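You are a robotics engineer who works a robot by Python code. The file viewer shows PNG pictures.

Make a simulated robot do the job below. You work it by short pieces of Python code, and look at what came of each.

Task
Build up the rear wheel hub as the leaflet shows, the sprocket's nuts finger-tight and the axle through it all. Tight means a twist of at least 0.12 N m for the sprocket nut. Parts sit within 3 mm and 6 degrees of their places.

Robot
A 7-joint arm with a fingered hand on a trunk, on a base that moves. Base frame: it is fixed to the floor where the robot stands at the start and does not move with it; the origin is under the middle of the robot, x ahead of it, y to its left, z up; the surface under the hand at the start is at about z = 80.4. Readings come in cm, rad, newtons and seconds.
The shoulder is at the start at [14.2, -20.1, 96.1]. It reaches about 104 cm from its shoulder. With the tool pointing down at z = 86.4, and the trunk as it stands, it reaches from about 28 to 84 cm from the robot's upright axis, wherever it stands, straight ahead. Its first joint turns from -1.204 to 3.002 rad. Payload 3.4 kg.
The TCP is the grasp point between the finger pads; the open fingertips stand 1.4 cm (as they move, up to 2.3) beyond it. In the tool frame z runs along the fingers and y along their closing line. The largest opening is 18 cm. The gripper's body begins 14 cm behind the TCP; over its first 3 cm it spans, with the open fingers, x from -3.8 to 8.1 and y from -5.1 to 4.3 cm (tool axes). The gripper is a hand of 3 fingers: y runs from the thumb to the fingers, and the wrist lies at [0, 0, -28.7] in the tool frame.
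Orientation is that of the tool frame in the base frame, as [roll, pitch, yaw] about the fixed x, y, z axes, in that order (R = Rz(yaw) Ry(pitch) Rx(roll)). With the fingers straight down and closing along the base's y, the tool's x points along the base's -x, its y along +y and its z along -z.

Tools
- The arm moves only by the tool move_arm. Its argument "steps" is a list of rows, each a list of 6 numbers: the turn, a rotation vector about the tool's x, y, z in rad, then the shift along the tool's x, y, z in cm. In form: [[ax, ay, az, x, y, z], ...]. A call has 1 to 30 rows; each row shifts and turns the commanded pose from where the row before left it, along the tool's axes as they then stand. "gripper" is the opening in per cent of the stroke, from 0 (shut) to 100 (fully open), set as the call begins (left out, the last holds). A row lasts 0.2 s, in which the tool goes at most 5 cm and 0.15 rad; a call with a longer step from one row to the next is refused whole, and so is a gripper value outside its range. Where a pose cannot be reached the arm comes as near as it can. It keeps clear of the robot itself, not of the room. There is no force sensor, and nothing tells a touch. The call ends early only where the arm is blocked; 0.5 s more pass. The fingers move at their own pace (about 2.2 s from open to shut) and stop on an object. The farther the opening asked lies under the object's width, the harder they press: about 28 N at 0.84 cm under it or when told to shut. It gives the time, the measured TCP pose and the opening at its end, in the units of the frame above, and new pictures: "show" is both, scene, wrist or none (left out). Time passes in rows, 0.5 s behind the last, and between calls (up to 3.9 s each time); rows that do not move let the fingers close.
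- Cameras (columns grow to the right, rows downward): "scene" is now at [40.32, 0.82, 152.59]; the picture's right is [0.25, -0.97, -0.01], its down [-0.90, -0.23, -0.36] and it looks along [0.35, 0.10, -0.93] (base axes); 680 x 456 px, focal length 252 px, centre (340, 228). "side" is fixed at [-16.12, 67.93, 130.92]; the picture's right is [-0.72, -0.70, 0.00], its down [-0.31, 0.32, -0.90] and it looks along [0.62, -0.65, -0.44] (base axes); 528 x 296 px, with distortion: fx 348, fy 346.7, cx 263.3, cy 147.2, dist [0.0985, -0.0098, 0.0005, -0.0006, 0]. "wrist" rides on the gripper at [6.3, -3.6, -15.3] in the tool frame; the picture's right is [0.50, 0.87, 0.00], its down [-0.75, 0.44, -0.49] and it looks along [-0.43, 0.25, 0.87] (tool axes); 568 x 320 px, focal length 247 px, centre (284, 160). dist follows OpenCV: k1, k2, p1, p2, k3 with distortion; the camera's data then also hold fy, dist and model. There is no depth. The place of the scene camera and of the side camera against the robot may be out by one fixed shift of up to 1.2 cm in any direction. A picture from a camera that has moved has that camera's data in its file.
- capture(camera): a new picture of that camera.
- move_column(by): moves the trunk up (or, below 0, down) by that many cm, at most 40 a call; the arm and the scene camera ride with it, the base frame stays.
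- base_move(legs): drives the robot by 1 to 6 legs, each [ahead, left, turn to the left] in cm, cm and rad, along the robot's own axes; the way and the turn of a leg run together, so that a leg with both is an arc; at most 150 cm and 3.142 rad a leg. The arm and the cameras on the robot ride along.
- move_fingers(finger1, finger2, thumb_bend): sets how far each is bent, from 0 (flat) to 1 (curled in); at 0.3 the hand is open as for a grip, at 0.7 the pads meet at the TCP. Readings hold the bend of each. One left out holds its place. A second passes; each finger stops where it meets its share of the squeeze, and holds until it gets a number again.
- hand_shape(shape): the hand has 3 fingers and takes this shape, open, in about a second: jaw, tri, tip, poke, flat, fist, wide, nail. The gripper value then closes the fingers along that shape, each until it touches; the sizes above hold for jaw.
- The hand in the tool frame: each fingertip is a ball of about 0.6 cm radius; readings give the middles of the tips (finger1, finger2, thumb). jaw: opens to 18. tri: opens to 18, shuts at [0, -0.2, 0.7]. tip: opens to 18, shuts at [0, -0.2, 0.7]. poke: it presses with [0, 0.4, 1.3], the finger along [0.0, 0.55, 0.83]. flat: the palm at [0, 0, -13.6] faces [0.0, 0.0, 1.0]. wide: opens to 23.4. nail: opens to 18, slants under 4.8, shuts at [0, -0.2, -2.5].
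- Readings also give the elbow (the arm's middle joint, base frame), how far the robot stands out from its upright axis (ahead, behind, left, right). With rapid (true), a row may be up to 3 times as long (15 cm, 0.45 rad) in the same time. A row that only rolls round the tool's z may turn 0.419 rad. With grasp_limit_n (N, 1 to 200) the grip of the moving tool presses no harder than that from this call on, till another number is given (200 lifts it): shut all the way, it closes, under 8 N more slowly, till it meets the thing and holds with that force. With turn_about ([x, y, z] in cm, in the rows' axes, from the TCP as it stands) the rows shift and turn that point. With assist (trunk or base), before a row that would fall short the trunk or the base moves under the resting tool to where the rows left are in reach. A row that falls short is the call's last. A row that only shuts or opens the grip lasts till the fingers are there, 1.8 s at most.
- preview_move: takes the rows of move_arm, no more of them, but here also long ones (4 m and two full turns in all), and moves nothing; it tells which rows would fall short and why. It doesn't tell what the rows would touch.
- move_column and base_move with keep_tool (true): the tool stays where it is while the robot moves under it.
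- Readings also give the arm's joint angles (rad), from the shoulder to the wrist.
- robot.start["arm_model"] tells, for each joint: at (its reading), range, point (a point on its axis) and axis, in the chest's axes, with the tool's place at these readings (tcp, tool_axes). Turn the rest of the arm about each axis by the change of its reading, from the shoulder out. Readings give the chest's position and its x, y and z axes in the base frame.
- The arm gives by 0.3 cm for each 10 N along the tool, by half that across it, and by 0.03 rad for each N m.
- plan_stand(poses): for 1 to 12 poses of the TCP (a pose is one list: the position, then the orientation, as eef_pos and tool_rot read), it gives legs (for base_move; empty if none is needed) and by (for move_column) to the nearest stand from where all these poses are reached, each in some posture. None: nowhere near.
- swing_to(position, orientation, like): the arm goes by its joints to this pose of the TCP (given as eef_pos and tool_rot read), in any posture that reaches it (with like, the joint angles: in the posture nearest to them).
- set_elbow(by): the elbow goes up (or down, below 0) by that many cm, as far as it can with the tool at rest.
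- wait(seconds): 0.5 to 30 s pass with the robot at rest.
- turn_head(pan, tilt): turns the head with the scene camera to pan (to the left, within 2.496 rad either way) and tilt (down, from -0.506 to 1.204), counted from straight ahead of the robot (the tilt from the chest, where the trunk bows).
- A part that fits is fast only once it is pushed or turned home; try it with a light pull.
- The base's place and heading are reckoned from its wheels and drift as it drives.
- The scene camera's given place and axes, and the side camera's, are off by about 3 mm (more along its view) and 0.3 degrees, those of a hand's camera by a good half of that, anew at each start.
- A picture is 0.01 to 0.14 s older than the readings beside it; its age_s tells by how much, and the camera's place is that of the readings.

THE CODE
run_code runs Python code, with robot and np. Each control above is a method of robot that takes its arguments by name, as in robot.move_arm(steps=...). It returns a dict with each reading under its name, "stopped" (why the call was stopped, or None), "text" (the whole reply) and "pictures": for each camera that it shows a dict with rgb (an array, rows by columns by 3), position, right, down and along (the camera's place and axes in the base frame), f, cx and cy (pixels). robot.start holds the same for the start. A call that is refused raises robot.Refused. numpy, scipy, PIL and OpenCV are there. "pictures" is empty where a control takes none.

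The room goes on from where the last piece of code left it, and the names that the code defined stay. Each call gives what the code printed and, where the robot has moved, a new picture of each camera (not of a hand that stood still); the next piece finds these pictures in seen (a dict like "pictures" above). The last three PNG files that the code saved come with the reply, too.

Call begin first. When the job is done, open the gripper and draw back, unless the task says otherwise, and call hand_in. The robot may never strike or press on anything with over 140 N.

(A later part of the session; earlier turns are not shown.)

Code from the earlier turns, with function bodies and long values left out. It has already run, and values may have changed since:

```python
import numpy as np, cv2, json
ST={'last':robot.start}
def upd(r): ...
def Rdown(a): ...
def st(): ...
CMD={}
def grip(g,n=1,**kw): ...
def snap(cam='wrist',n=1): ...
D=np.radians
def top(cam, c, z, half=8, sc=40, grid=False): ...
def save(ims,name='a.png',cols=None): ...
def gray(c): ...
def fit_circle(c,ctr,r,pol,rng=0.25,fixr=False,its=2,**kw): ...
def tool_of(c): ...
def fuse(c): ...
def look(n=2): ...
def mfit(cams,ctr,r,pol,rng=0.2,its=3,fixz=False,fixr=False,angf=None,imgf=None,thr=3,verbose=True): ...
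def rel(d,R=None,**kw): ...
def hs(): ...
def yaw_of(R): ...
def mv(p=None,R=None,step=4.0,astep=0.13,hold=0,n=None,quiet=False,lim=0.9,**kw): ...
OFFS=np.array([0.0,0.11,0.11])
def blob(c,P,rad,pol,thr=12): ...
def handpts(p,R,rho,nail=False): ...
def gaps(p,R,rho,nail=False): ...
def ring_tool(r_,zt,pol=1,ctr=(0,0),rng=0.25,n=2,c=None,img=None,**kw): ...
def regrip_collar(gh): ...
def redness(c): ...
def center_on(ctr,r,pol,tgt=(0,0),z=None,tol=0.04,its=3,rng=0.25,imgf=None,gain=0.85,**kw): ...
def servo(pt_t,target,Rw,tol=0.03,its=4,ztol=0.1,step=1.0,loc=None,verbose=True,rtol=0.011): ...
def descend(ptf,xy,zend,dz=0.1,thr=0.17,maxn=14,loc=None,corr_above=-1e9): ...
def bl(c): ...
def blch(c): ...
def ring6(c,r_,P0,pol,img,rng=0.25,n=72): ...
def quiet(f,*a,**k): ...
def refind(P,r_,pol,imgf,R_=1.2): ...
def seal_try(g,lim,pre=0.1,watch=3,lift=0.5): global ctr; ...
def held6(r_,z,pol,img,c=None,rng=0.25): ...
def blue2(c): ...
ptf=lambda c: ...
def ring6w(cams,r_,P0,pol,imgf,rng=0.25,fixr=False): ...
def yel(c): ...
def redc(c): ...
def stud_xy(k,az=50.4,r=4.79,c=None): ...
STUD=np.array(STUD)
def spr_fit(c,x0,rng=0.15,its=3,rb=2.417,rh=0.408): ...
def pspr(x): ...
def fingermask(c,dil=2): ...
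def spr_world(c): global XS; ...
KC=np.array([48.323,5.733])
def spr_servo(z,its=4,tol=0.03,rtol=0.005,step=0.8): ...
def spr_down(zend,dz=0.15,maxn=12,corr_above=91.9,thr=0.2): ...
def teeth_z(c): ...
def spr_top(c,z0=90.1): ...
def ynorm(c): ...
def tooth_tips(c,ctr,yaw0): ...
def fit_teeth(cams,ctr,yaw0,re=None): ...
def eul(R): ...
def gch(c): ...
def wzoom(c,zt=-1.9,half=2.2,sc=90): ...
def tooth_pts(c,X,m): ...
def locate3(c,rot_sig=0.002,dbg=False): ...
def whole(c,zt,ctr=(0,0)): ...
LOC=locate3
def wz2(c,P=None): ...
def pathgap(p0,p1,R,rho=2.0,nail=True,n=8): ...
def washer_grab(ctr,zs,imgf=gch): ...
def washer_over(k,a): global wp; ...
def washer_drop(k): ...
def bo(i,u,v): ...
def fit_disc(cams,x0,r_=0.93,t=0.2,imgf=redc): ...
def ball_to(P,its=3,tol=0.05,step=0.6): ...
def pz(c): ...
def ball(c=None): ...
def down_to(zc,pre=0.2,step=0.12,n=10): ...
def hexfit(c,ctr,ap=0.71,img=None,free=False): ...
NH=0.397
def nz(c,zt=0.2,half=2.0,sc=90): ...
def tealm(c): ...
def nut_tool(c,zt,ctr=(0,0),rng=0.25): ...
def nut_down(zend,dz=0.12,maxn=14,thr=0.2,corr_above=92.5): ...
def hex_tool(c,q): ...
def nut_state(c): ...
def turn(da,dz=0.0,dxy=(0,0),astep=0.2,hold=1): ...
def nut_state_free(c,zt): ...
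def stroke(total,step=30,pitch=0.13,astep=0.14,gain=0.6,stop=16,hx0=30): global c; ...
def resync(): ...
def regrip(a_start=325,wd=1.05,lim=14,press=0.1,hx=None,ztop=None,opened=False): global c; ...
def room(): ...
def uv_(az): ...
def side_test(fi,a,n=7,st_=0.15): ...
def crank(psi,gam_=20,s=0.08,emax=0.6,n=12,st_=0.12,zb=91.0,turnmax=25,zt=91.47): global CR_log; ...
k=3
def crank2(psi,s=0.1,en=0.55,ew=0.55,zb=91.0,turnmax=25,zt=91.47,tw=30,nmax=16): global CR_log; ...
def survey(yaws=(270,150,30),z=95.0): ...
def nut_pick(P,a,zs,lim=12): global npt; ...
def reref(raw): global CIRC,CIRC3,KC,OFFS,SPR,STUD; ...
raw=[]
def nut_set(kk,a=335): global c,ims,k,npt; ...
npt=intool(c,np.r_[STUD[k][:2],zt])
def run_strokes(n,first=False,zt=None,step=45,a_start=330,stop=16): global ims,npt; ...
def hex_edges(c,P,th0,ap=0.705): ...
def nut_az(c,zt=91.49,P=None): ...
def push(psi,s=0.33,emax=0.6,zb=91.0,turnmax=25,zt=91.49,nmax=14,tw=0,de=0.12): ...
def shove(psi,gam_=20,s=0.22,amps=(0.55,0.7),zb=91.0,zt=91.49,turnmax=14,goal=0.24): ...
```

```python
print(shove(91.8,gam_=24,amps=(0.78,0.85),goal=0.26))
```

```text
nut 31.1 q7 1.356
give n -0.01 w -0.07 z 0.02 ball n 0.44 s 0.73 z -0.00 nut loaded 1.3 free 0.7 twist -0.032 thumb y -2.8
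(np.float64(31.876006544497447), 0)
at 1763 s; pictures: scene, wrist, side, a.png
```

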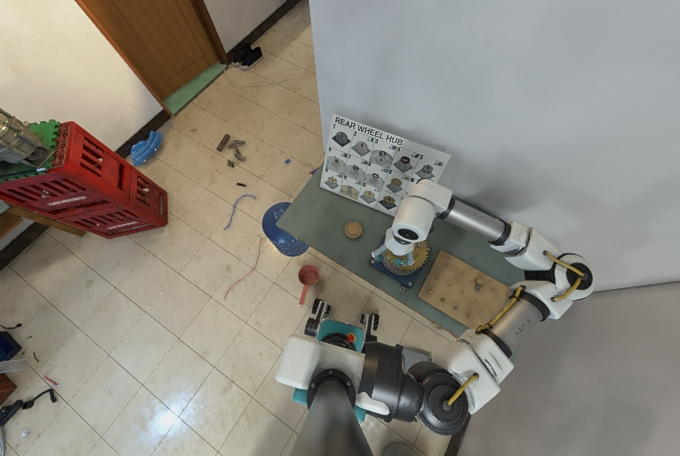

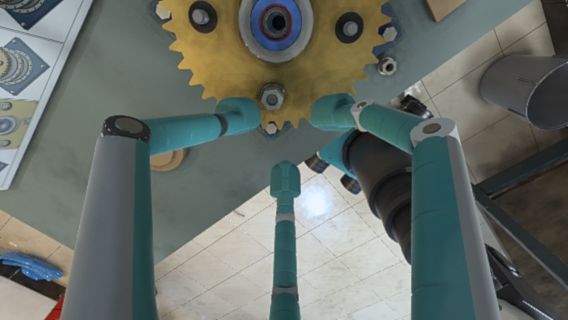

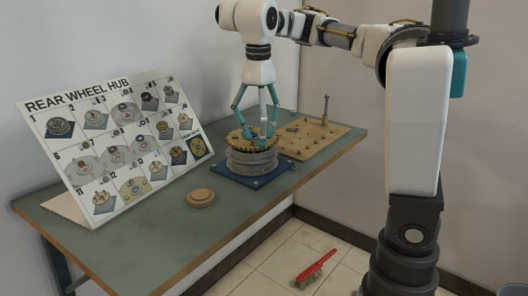

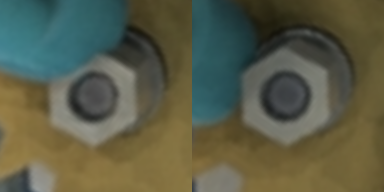

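```python
for c in CR_log:
    p,R=tool_of(c);print(np.degrees(yaw_of(R)).round(2),np.degrees(yaw_of(c['tR'])).round(2),c['q'],(np.cross(R[:,2],[0,0,-1])*1000).round(1))
```

```text
-59.1 -59.22 [1.777, 0.967, -1.527, 1.937, -1.491, 1.663, -2.307] [1.5 2.1 0. ]
-59.11 -59.22 [1.775, 0.963, -1.527, 1.936, -1.491, 1.663, -2.306] [3.8 3.7 0. ]
-59.03 -59.16 [1.775, 0.956, -1.527, 1.93, -1.491, 1.667, -2.306] [3.7 2.1 0. ]
-58.99 -59.22 [1.775, 0.951, -1.529, 1.927, -1.491, 1.67, -2.306] [7.8 0.1 0. ]
-59.1 -59.05 [1.775, 0.946, -1.529, 1.927, -1.491, 1.672, -2.302] [9.8 0.1 0. ]
-59.37 -59.05 [1.775, 0.944, -1.527, 1.93, -1.491, 1.672, -2.297] [ 9.7 -0.2  0. ]
-59.46 -59.16 [1.775, 0.941, -1.525, 1.934, -1.489, 1.669, -2.286] [6.1 1.5 0. ]
at 1763 s; pictures: none, as the robot has not moved
```

```python
def cal_push(psi,lim,n=9,st_=0.15,zb=91.05):
    a=(psi-270)%360;Rw=Rdown(D(a));t0=np.array([0,-2.6,0.67]);N=uv_(psi);A=np.r_[STUD[k][:2],zb];B=A+N*1.5;resync()
    grip(4/18*100,2,grasp_limit_n=lim)
    if np.linalg.norm(CMD['p']-(B-Rw@t0))>0.8:
        if CMD['p'][2]<93.3:rel([0,0,93.5-CMD['p'][2]],step=1)
        mv(B-Rw@t0+[0,0,2.0],Rw,astep=0.15,quiet=True,hold=1);c=servo(t0,B+[0,0,1.2],Rw,tol=0.06,its=2,verbose=False)
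    c=servo(t0,B,Rw,tol=0.05,its=3,verbose=False);off=[];q0=CMD['p'].copy();print('limit',lim)
    for i in range(n):
        rel(-N*st_,hold=2);c=LOC(snap(n=2));p,R=tool_of(c)
        if i<2:off.append(CMD['p']-p)
        e=CMD['p']-p-np.mean(off,0);t=np.array(ST['last']['fingertips']);b=p+R@t[2]-A
        print(f'  give {-e@N:.2f} z {e[2]:.2f} hand n {(p+R@t0-A)@N:.2f} thumb y {t[2,1]} ball n {b@N:.2f} z {b[2]:.2f} w {ST["last"]["width"]} f1 {np.hypot(*t[0,:2]):.2f}')
        if -e@N>0.55:break
    mv(q0,step=0.4,hold=2,quiet=True)
cal_push(331.8,8,n=8);cal_push(331.8,20,n=10)
rel([0,0,2.0],step=1)
```

```text
limit 8
  give 0.00 z 0.00 hand n 1.39 thumb y -2.58 ball n 1.37 z -0.06 w 4.17 f1 2.58
  give -0.01 z 0.01 hand n 1.23 thumb y -2.7 ball n 1.33 z -0.22 w 3.97 f1 2.58
  give -0.03 z 0.02 hand n 1.06 thumb y -2.87 ball n 1.33 z -0.07 w 4.18 f1 2.58
  give 0.11 z 0.02 hand n 1.05 thumb y -2.72 ball n 1.17 z -0.19 w 4.11 f1 2.58
  give 0.21 z -0.03 hand n 1.00 thumb y -2.72 ball n 1.12 z -0.14 w 4.1 f1 2.58
  give 0.25 z -0.01 hand n 0.89 thumb y -2.8 ball n 1.09 z -0.02 w 4.15 f1 2.58
  give 0.36 z -0.00 hand n 0.85 thumb y -2.75 ball n 1.00 z -0.15 w 4.14 f1 2.58
  give 0.50 z 0.00 hand n 0.84 thumb y -2.75 ball n 0.99 z -0.15 w 4.11 f1 2.58
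limit 20
  give 0.00 z 0.00 hand n 1.38 thumb y -2.68 ball n 1.46 z 0.05 w 4.21 f1 2.58
  give 0.03 z 0.00 hand n 1.30 thumb y -2.68 ball n 1.38 z 0.05 w 4.21 f1 2.58
  give 0.03 z -0.00 hand n 1.15 thumb y -2.71 ball n 1.26 z -0.07 w 3.99 f1 2.58
  give 0.14 z 0.01 hand n 1.10 thumb y -2.77 ball n 1.27 z 0.04 w 4.07 f1 2.58
  give 0.20 z 0.01 hand n 1.01 thumb y -2.64 ball n 1.05 z -0.01 w 3.97 f1 2.58
  give 0.20 z 0.02 hand n 0.87 thumb y -2.77 ball n 1.04 z 0.08 w 4.22 f1 2.58
  give 0.30 z 0.02 hand n 0.82 thumb y -2.8 ball n 1.02 z -0.04 w 4.19 f1 2.58
  give 0.49 z 0.04 hand n 0.86 thumb y -2.8 ball n 1.06 z -0.05 w 4.11 f1 2.58
  give 0.58 z 0.06 hand n 0.80 thumb y -2.8 ball n 1.00 z -0.06 w 4.13 f1 2.58
at 1792 s; pictures: scene, wrist, side
```

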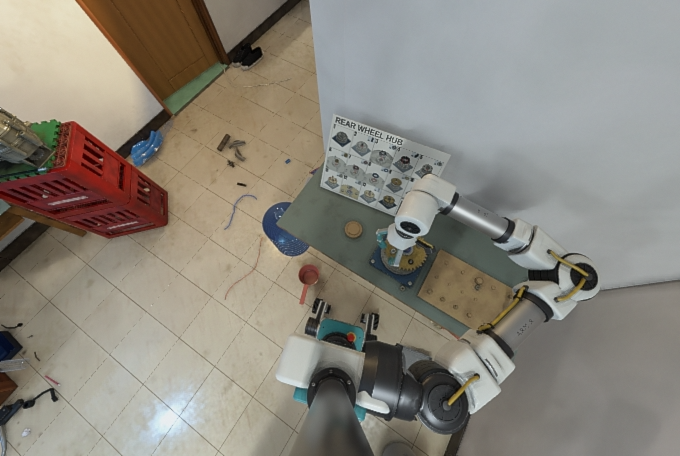

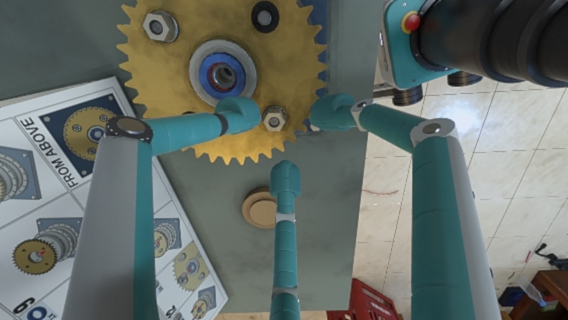

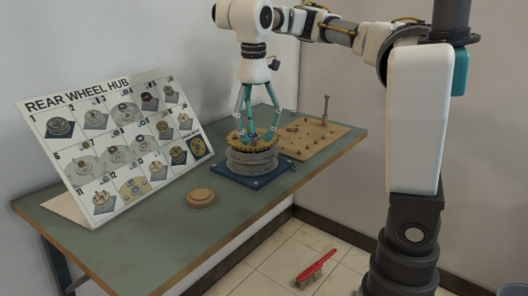

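```python
def nip(a_near,wd=0.65,lim=24,tw=(18,),zt=91.49,rate=0.12,until=0.8):
    global npt,c
    npt=np.array([-0.01,0.04,0.0]);resync();im=[]
    if np.linalg.norm(CMD['p'][:2]-STUD[k][:2])>0.5 or CMD['p'][2]>92.5:
        if CMD['p'][2]<93.3:rel([0,0,93.5-CMD['p'][2]],step=1)
        mv(np.r_[STUD[k][:2]-OFFS[:2],93.2],Rdown(D(a_near)),astep=0.15,quiet=True,hold=1);grip(2.4/18*100,2)
    c=LOC(snap(n=2));h0,_=nut_az(c,zt);h=h0;print('nut',round(h0,1))
    for t_ in tw:
        a=a_near+((h-30-a_near+30)%60-30)
        c=servo(npt,np.r_[STUD[k][:2],zt+0.03],Rdown(D(a)),tol=0.04,its=4,ztol=0.06,rtol=0.02,verbose=False);p,R=tool_of(c)
        grip(wd/18*100,3,grasp_limit_n=lim)
        turn(-t_,0,astep=rate,hold=0);c=LOC(snap());t=np.array(ST['last']['fingertips']);hl,_=nut_az(c,zt);p2,R2=tool_of(c);im.append(nz(c,0.05,1.5,80));wd_=ST['last']['width']
        grip(2.4/18*100,2);c=LOC(snap(n=2));hh,P=nut_az(c,zt);g=(hh-h+45)%60-45;h+=g;im.append(nz(c,0.05,1.5,80))
        print(f'twist {t_} z {p[2]:.2f} loaded: lag {(hl-np.degrees(yaw_of(R2)))%60-30:.0f} rho {np.hypot(t[:,0],t[:,1]).round(2)} az {(np.degrees(np.arctan2(t[:,1],t[:,0]))%360-[30,150,270]).round(0)} w {wd_} shift {(p2-p).round(2)} | gain {-g:.1f} total {h0-h:.1f} az {h%60:.1f}')
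        if -g<until and t_==tw[-1]:break
    save(im,'a.png',cols=min(8,len(im)));return h%60
nip(180,tw=(14,18,18,18))
```

```text
nut 31.7
twist 14 z 91.55 loaded: lag 14 rho [1.1  0.88 0.88] az [ -3. -16.  -2.] w 1.06 shift [0.01 0.03 0.08] | gain 0.9 total 0.9 az 30.8
twist 18 z 91.62 loaded: lag 27 rho [0.76 0.86 0.7 ] az [-22. -26.   0.] w 1.24 shift [ 0.01  0.09 -0.03] | gain 0.7 total 1.6 az 30.1
at 1810 s; pictures: scene, wrist, side, a.png
```

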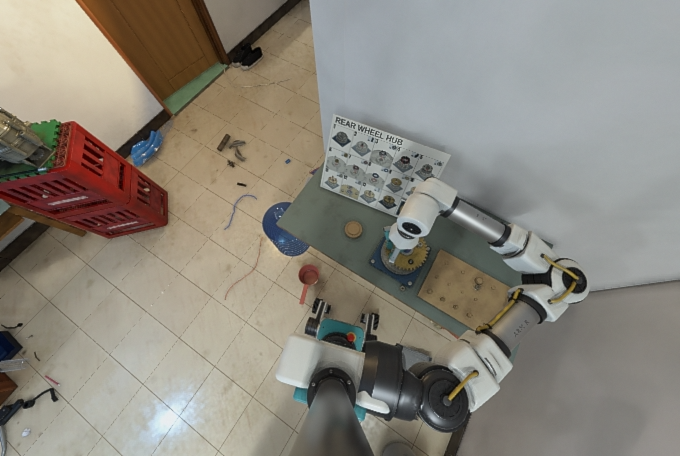

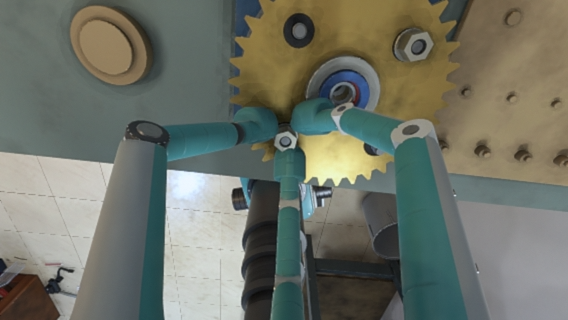

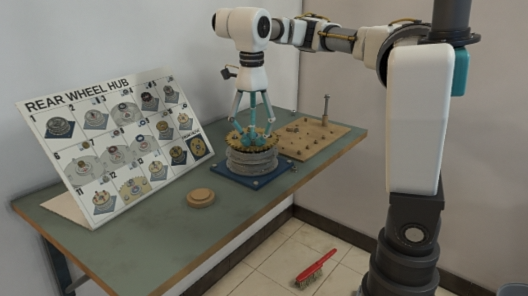

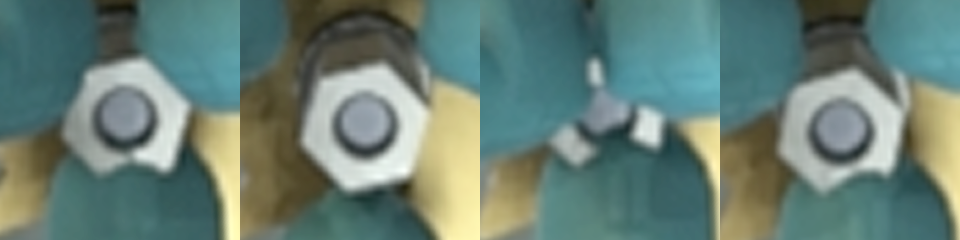

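```python
hs();st()
upd(robot.wait(seconds=1.0));hs()
c=LOC(snap(n=2));print(tool_of(c)[0]);ims=[nz(c,0.05,2.2,80)]
save(ims,'a.png')
```

```text
w 2.18 bend [0.67, 0.69, 0.66] tips [[1.43, 0.39, 0.6], [-0.82, 0.9, 0.55], [0.02, -1.19, 0.52]]
t 1810.1 pos [44.76, 8.81, 91.5] rot [-3.14, -0.001, -0.307] w 2.18 tri q [1.646, 0.771, -1.365, 2.091, -1.513, 1.742, 0.452] trunk [-25.4, 28.8]
w 2.26 bend [0.67, 0.68, 0.65] tips [[1.43, 0.39, 0.6], [-0.82, 0.9, 0.55], [-0.03, -1.21, 0.42]]
[44.765  8.921 91.527]
at 1811 s; pictures: scene, wrist, side, a.png
```

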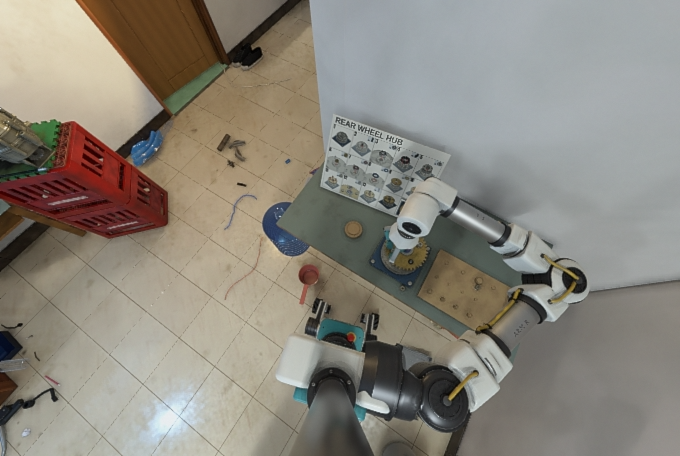

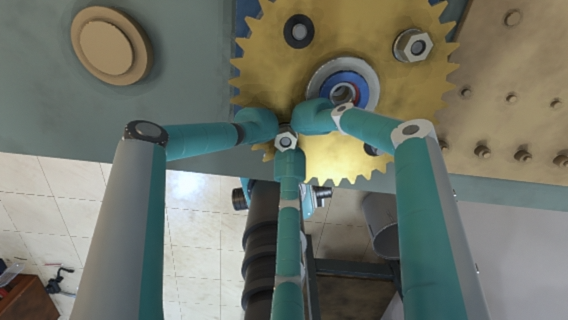

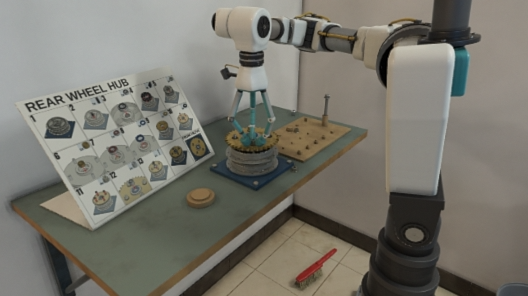

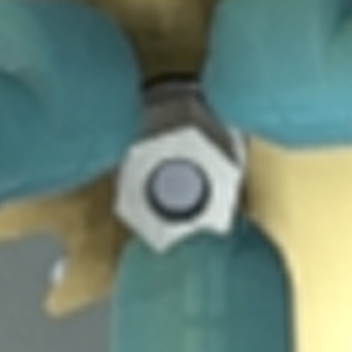

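```python
rel([0,0,0.5],step=0.3);hs();rel([0,0,1.5],step=0.8);hs();resync()
c=LOC(snap(n=3),dbg=True);print(nut_az(c));save([top(c,STUD[k],91.49,2.5,100)],'a.png')
```

```text
w 2.26 bend [0.65, 0.65, 0.65] tips [[1.56, 0.81, 0.64], [-1.47, 0.91, 0.64], [0.0, -1.8, 0.73]]
w 2.3 bend [0.65, 0.65, 0.65] tips [[1.56, 0.92, 0.62], [-1.47, 0.91, 0.64], [0.0, -1.8, 0.73]]
n 12 0 [32, 35] med 0.64 [-0.022  0.131  0.096] [-0.4 -1.5  5.6]
(np.float64(30.276208326699013), array([44.603,  8.881, 91.49 ]))
at 1814 s; pictures: scene, wrist, side, a.png
```

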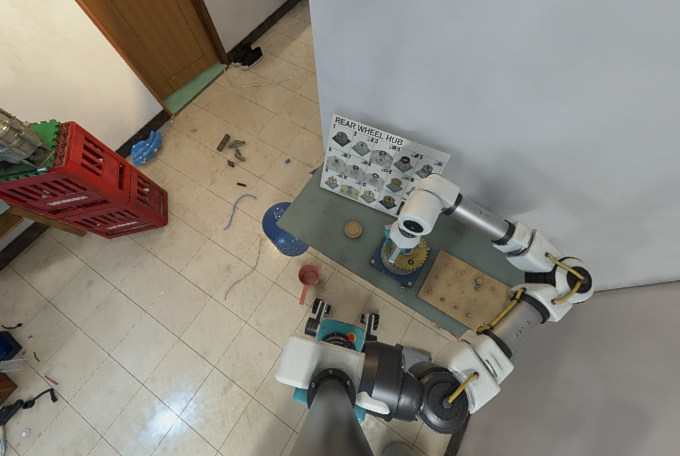

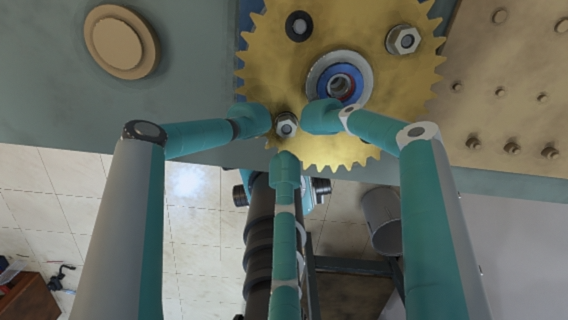

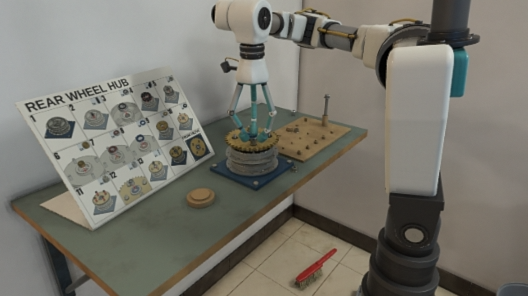

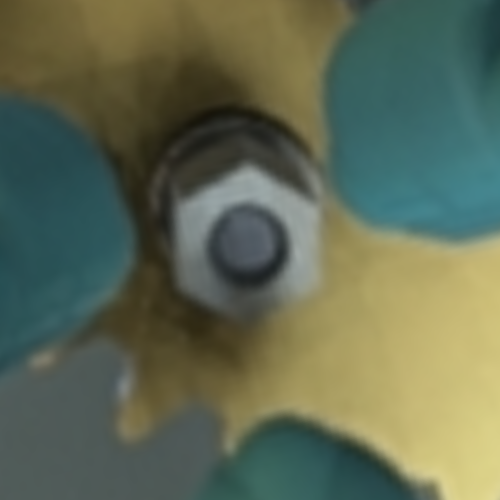

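```python
def cal_thumb(psi,lims,zb=91.1):
    a=(psi-270)%360;Rw=Rdown(D(a));t0=np.array([0,-2.6,0.67]);N=uv_(psi);A=np.r_[STUD[k][:2],zb];B=A+N*1.45;resync()
    grip(4/18*100,2)
    if CMD['p'][2]<93.3:rel([0,0,93.5-CMD['p'][2]],step=1)
    mv(B-Rw@t0+[0,0,2.0],Rw,astep=0.15,quiet=True,hold=1);c=servo(t0,B+[0,0,1.2],Rw,tol=0.06,its=2,verbose=False)
    c=servo(t0,B,Rw,tol=0.05,its=3,verbose=False);im=[]
    for lim in lims:
        grip(4/18*100,2,grasp_limit_n=lim);c=LOC(snap(n=2));p0=tool_of(c)[0];r0=fuse(c)
        for j in range(3):
            upd(robot.move_fingers(thumb_bend=0.72)) if j==0 else upd(robot.wait(seconds=1.0))
            c=LOC(snap(n=2));p,R=tool_of(c);t=np.array(ST['last']['fingertips']);b=p+R@t[2]-A
            print(f'limit {lim} hand moved {(p-p0)@N:.2f} z {(p-p0)[2]:.2f} thumb y {t[2,1]} bend {ST["last"]["bend"][2]} ball n {b@N:.2f}')
        im.append(top(c,A,91.49,2,70))
        grip(4/18*100,3);c=LOC(snap(n=2));print('   released',round((tool_of(c)[0]-p0)@N,2))
    save(im,'a.png');rel([0,0,2.0],step=1)
cal_thumb(330.3,(8,16,28))
```

```text
limit 8 hand moved 0.17 z -0.00 thumb y -2.07 bend 0.65 ball n 1.11
limit 8 hand moved 0.17 z -0.01 thumb y -2.07 bend 0.65 ball n 1.12
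limit 8 hand moved 0.17 z -0.00 thumb y -2.07 bend 0.65 ball n 1.11
   released 0.04
limit 16 hand moved 0.28 z 0.07 thumb y -1.91 bend 0.67 ball n 1.12
limit 16 hand moved 0.28 z 0.07 thumb y -1.91 bend 0.67 ball n 1.12
limit 16 hand moved 0.27 z 0.06 thumb y -1.91 bend 0.67 ball n 1.11
   released 0.01
limit 28 hand moved 0.49 z 0.04 thumb y -1.64 bend 0.67 ball n 1.08
limit 28 hand moved 0.45 z 0.04 thumb y -1.64 bend 0.67 ball n 1.05
limit 28 hand moved 0.45 z 0.03 thumb y -1.64 bend 0.67 ball n 1.04
   released 0.05
at 1835 s; pictures: scene, wrist, side, a.png
```

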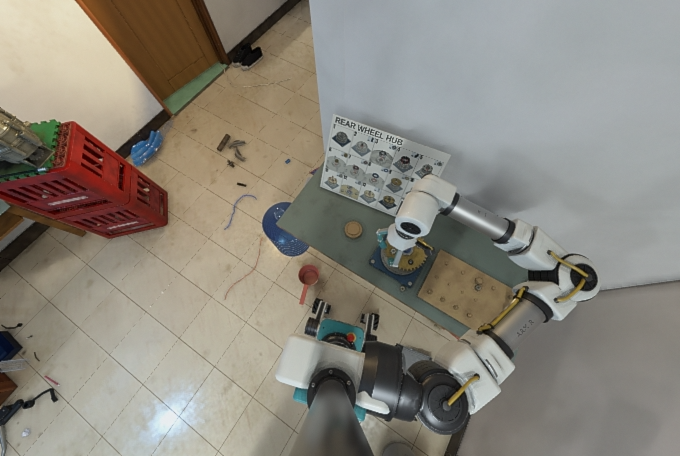

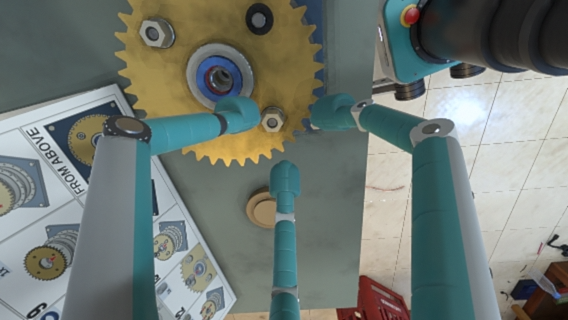

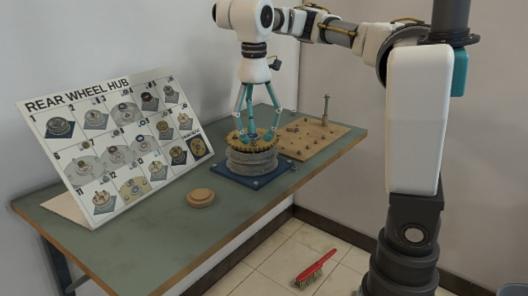

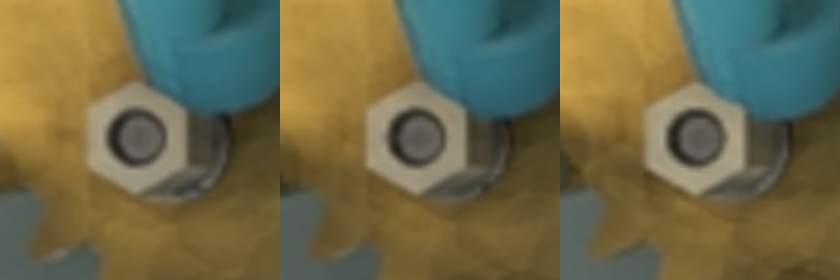

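```python
grip(4/18*100,2,grasp_limit_n=60)
print(shove(90.3,gam_=13,s=0.24,amps=(0.75,0.88),goal=0.26))
```

```text
nut 29.9 q7 1.576
give n 0.41 w 0.09 z -0.06 ball n 0.82 s 0.41 z 0.06 nut loaded -0.2 free 0.6 twist 0.150 thumb y -2.74
give n -0.09 w -0.13 z -0.06 ball n 0.20 s 0.75 z 0.02 nut loaded 0.2 free 0.1 twist -0.082 thumb y -2.83
(np.float64(29.970789217207347), np.float64(0.14951703420557136))
at 1851 s; pictures: scene, wrist, side, a.png
```

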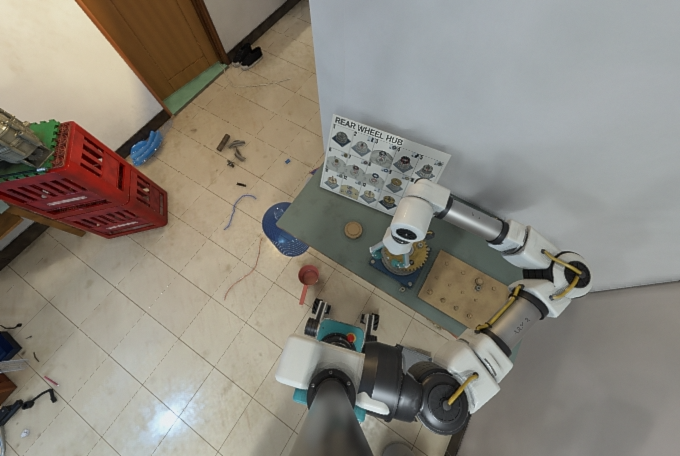

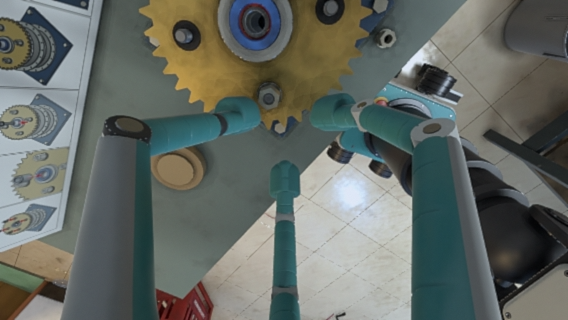

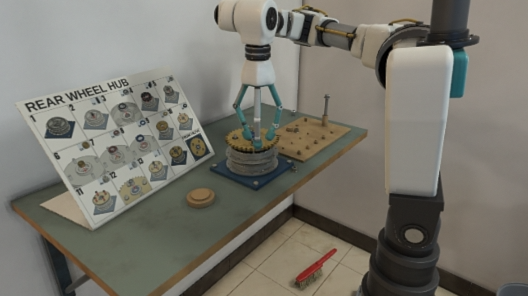

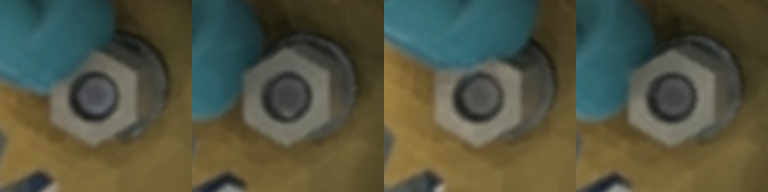

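```python
resync();mv([46,5,96],step=2,quiet=True);grip(2.2/18*100,3,grasp_limit_n=12)
mv([55,-15,96],Rdown(D(171)),astep=0.15,quiet=True);mv([55.0,-22.8,84.5],step=2.5,quiet=True,hold=2)
ctr=refind([55.0,-22.8,82.05],NH,1,redc,0.6);c=look(3);f=fit_circle(c,ctr,NH,1,0.2,img=redc(c));print(f[0],f[1]);h=hexfit(c,f[0])[0];print(h,hex_edges(c,f[0],h))
im=top(c,f[0],81.6,4,90,grid=True)
for az in (81,201,321):
    q=1.7*uv_(az);cv2.circle(im,(int((4-q[1])*90),int((4-q[0])*90)),int(0.6*90),(255,0,0),1)
save([im],'a.png')
```

```text
[ 54.905 -22.851  82.05 ] 0.4108797501681017
9.0 (np.float64(21.23721420672839), 17)
at 1858 s; pictures: scene, wrist, side, a.png
```

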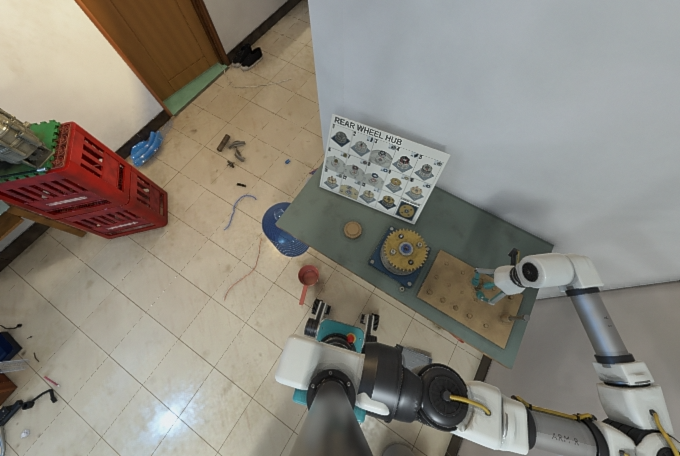

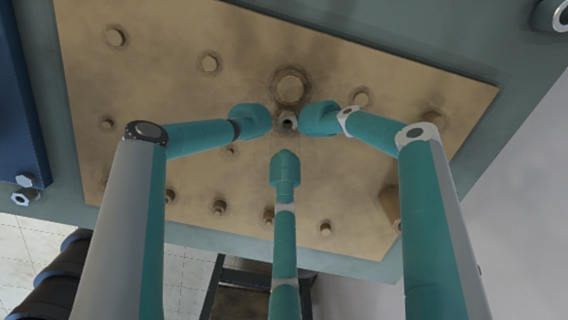

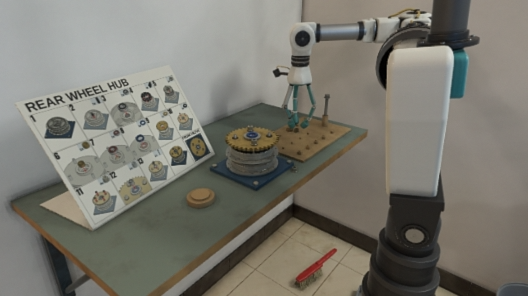

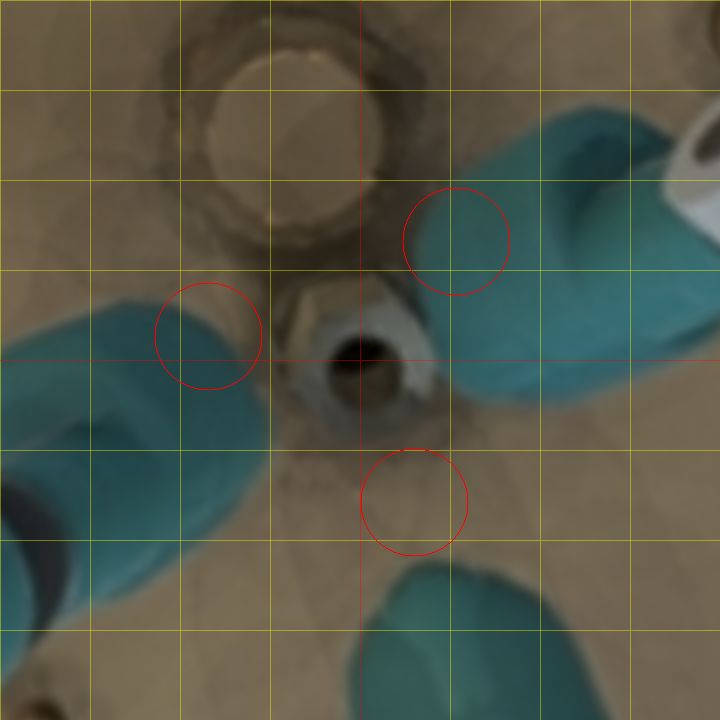

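```python
def nut_pick2(ctr,zs,lim=12,dz=1.45):
    global npt
    c,ctr=center_on(ctr,NH,1,z=zs+2.6,imgf=redc,rng=0.25,its=2,thr=2)
    c,ctr=center_on(ctr,NH,1,z=zs+dz,imgf=redc,rng=0.25,its=4,thr=2)
    im=[nz(c)];grip(1.05/18*100,4,grasp_limit_n=lim);hs()
    c=look();zt=tool_of(c)[0][2]-ctr[2];print(nut_tool(c,zt));im.append(nz(c))
    rel([0,0,1.6],step=0.5);c=look();h=nut_tool(c,zt);print(h);npt=h[0];im.append(nz(c));save(im,'a.png')
rel([0,0,0],Rdown(D(173)))
nut_pick2(np.r_[f[0][:2],82.1],80.82)
```

```text
obj [ 54.897 -22.785  82.1  ] 0.411 tool [ 54.682 -22.751  84.641] d [ 0.207 -0.025 -1.221] tilt [3.4 3.  0. ]
  obj [ 54.913 -22.777  82.1  ] 0.413 tool [ 54.875 -22.777  83.327] d [0.034 0.005 0.   ] tilt [4.8 3.4 0. ]
  obj [ 54.915 -22.776  82.1  ] 0.412 tool [ 54.875 -22.777  83.327] d [ 0.035  0.006 -1.057] tilt [4.8 3.4 0. ]
  obj [ 54.925 -22.811  82.1  ] 0.412 tool [ 54.939 -22.862  82.324] d [-0.014  0.052  0.   ] tilt [4.7 3.1 0. ]
  obj [ 54.927 -22.814  82.1  ] 0.412 tool [ 54.932 -22.841  82.317] d [-0.006  0.028  0.   ] tilt [4.6 3.3 0. ]
w 1.2 bend [0.68, 0.68, 0.67] tips [[1.07, 0.55, 0.66], [-1.0, 0.58, 0.72], [0.05, -1.07, 0.72]]
(array([0.048, 0.041, 0.212]), np.float64(0.417), np.float64(0.005), 48)
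(array([0.054, 0.049, 0.212]), np.float64(0.428), np.float64(0.008), 43)
at 1864 s; pictures: scene, wrist, side, a.png
```

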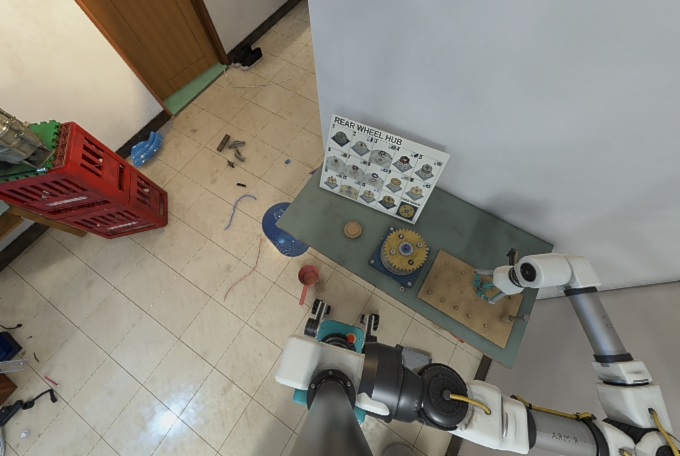

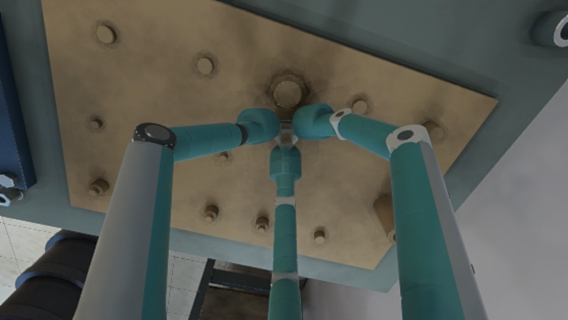

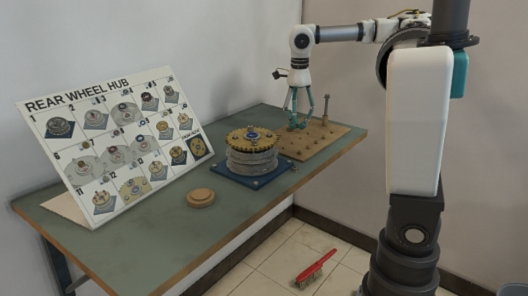

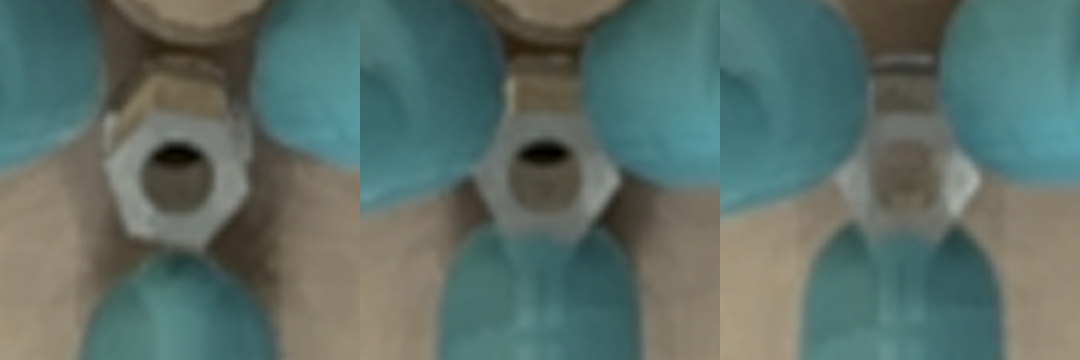

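```python
def carry_and_ref():
    global raw
    raw=[]
    for a in (170,60,280):
        mv([48.3,5.6,97],Rdown(D(a)),step=2.5,astep=0.15,quiet=True,hold=2);raw.append(snap(n=3))
    hs();V=reref(raw);im=[]
    for c in V:
        i_=top(c,KC,91.38,6,42)
        for s in STUD:cv2.circle(i_,(int(round((KC[1]+6-s[1])*42-0.5)),int(round((KC[0]+6-s[0])*42-0.5))),14,(255,0,0),1)
        im.append(i_)
    save(im,'b.png');return V
mv([55,-21,96],step=2.0,quiet=True);V13=carry_and_ref()
for j in (0,2):
    x=mfit(V13,STUD[j],0.3,-1,0.08,imgf=gray,thr=1.5,verbose=False);print(j,x,(x[:2]-STUD[j][:2]).round(3))
npt=np.array([0.1,0.0,0.1]);nut_set(0,a=325)
```

```text
w 1.26 bend [0.68, 0.69, 0.67] tips [[1.05, 0.49, 0.69], [-0.93, 0.55, 0.58], [-0.01, -1.1, 0.62]]
n 50 2 [] med 0.72 [-0.057  0.159  0.011] [0.9 0.8 2.7]
n 59 1 [] med 0.52 [0.007 0.11  0.05 ] [ 0.2 -0.6  2.6]
n 69 3 [] med 0.63 [ 0.024  0.042 -0.063] [-0.6 -0.6  4.1]
[48.288  5.79  90.028] tilt [ 0.2  -0.04] yaw 7.83 re 7.186 [22, 22, 22] 0.23
[48.273  5.747 91.05   1.617] n [30, 33, 27] med 0.016
OFFS [-0.01   0.11   0.002] dyaw 2.14 shift [-0.044  0.02 ] sprocket [-0.023  0.013]
0 [51.15   9.557 91.218  0.324] [-0.046  0.   ]
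2 [45.351  1.986 91.372  0.309] [-0.012  0.029]
q7 -2.559
n 11 0 [39, 47] med 0.62 [-0.065  0.12   0.09 ] [-0.4  1.6  1.6]
(array([ 0.135, -0.073,  0.1  ]), np.float64(0.42), np.float64(0.005), 48)
  at [50.942  9.604 95.265] d [ 0.255 -0.047 -2.165] rot [-0.8  2.6  7.4]
  at [51.224  9.488 93.263] d [-0.028  0.069 -0.163] rot [-0.3  0.6 -0.4]
  at [51.162  9.535 93.029] d [0.034 0.022 0.071] rot [ 0.1  0.6 -0.5]
  at [51.161  9.626 93.102] d [ 0.036 -0.069 -0.002] rot [-1.5  1.6 -0.6]
  at [51.316  9.567 93.068] d [-0.12  -0.009  0.032] rot [-0.1  1.3 -0.4]
  P [51.346  9.602 93.081] d [-0.15  -0.045] in hand [ 0.124 -0.031] lag 0.0
  P [51.273  9.505 93.06 ] d [-0.076  0.052] in hand [ 0.124 -0.027] lag 0.1
  P [51.157  9.621 92.827] d [ 0.039 -0.064] in hand [ 0.119 -0.023] lag 0.0
  P [51.208  9.61  92.791] d [-0.012 -0.053] in hand [ 0.119 -0.023] lag 0.08
  P [51.199  9.552 92.692] d [-0.003  0.005] in hand [ 0.119 -0.024] lag 0.1
  P [51.145  9.548 92.565] d [0.051 0.009] in hand [ 0.12  -0.024] lag 0.1
  P [51.218  9.564 92.439] d [-0.022 -0.007] in hand [ 0.12  -0.025] lag 0.09
  P [51.224  9.56  92.411] d [-0.028 -0.003] in hand [ 0.121 -0.024] lag 0.18
  P [51.216  9.536 92.316] d [-0.02   0.021] in hand [ 0.122 -0.025] lag 0.21
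  P [51.208  9.543 92.12 ] d [-0.012  0.014] in hand [ 0.094 -0.016] lag 0.13
  P [51.209  9.549 92.121] d [-0.013  0.008] in hand [ 0.093 -0.024] lag 0.25
  P [51.22  9.54 92.08] d [-0.024  0.017] in hand [ 0.082 -0.033] lag 0.33
at 1892 s; pictures: scene, wrist, side, b.png, a.png
```

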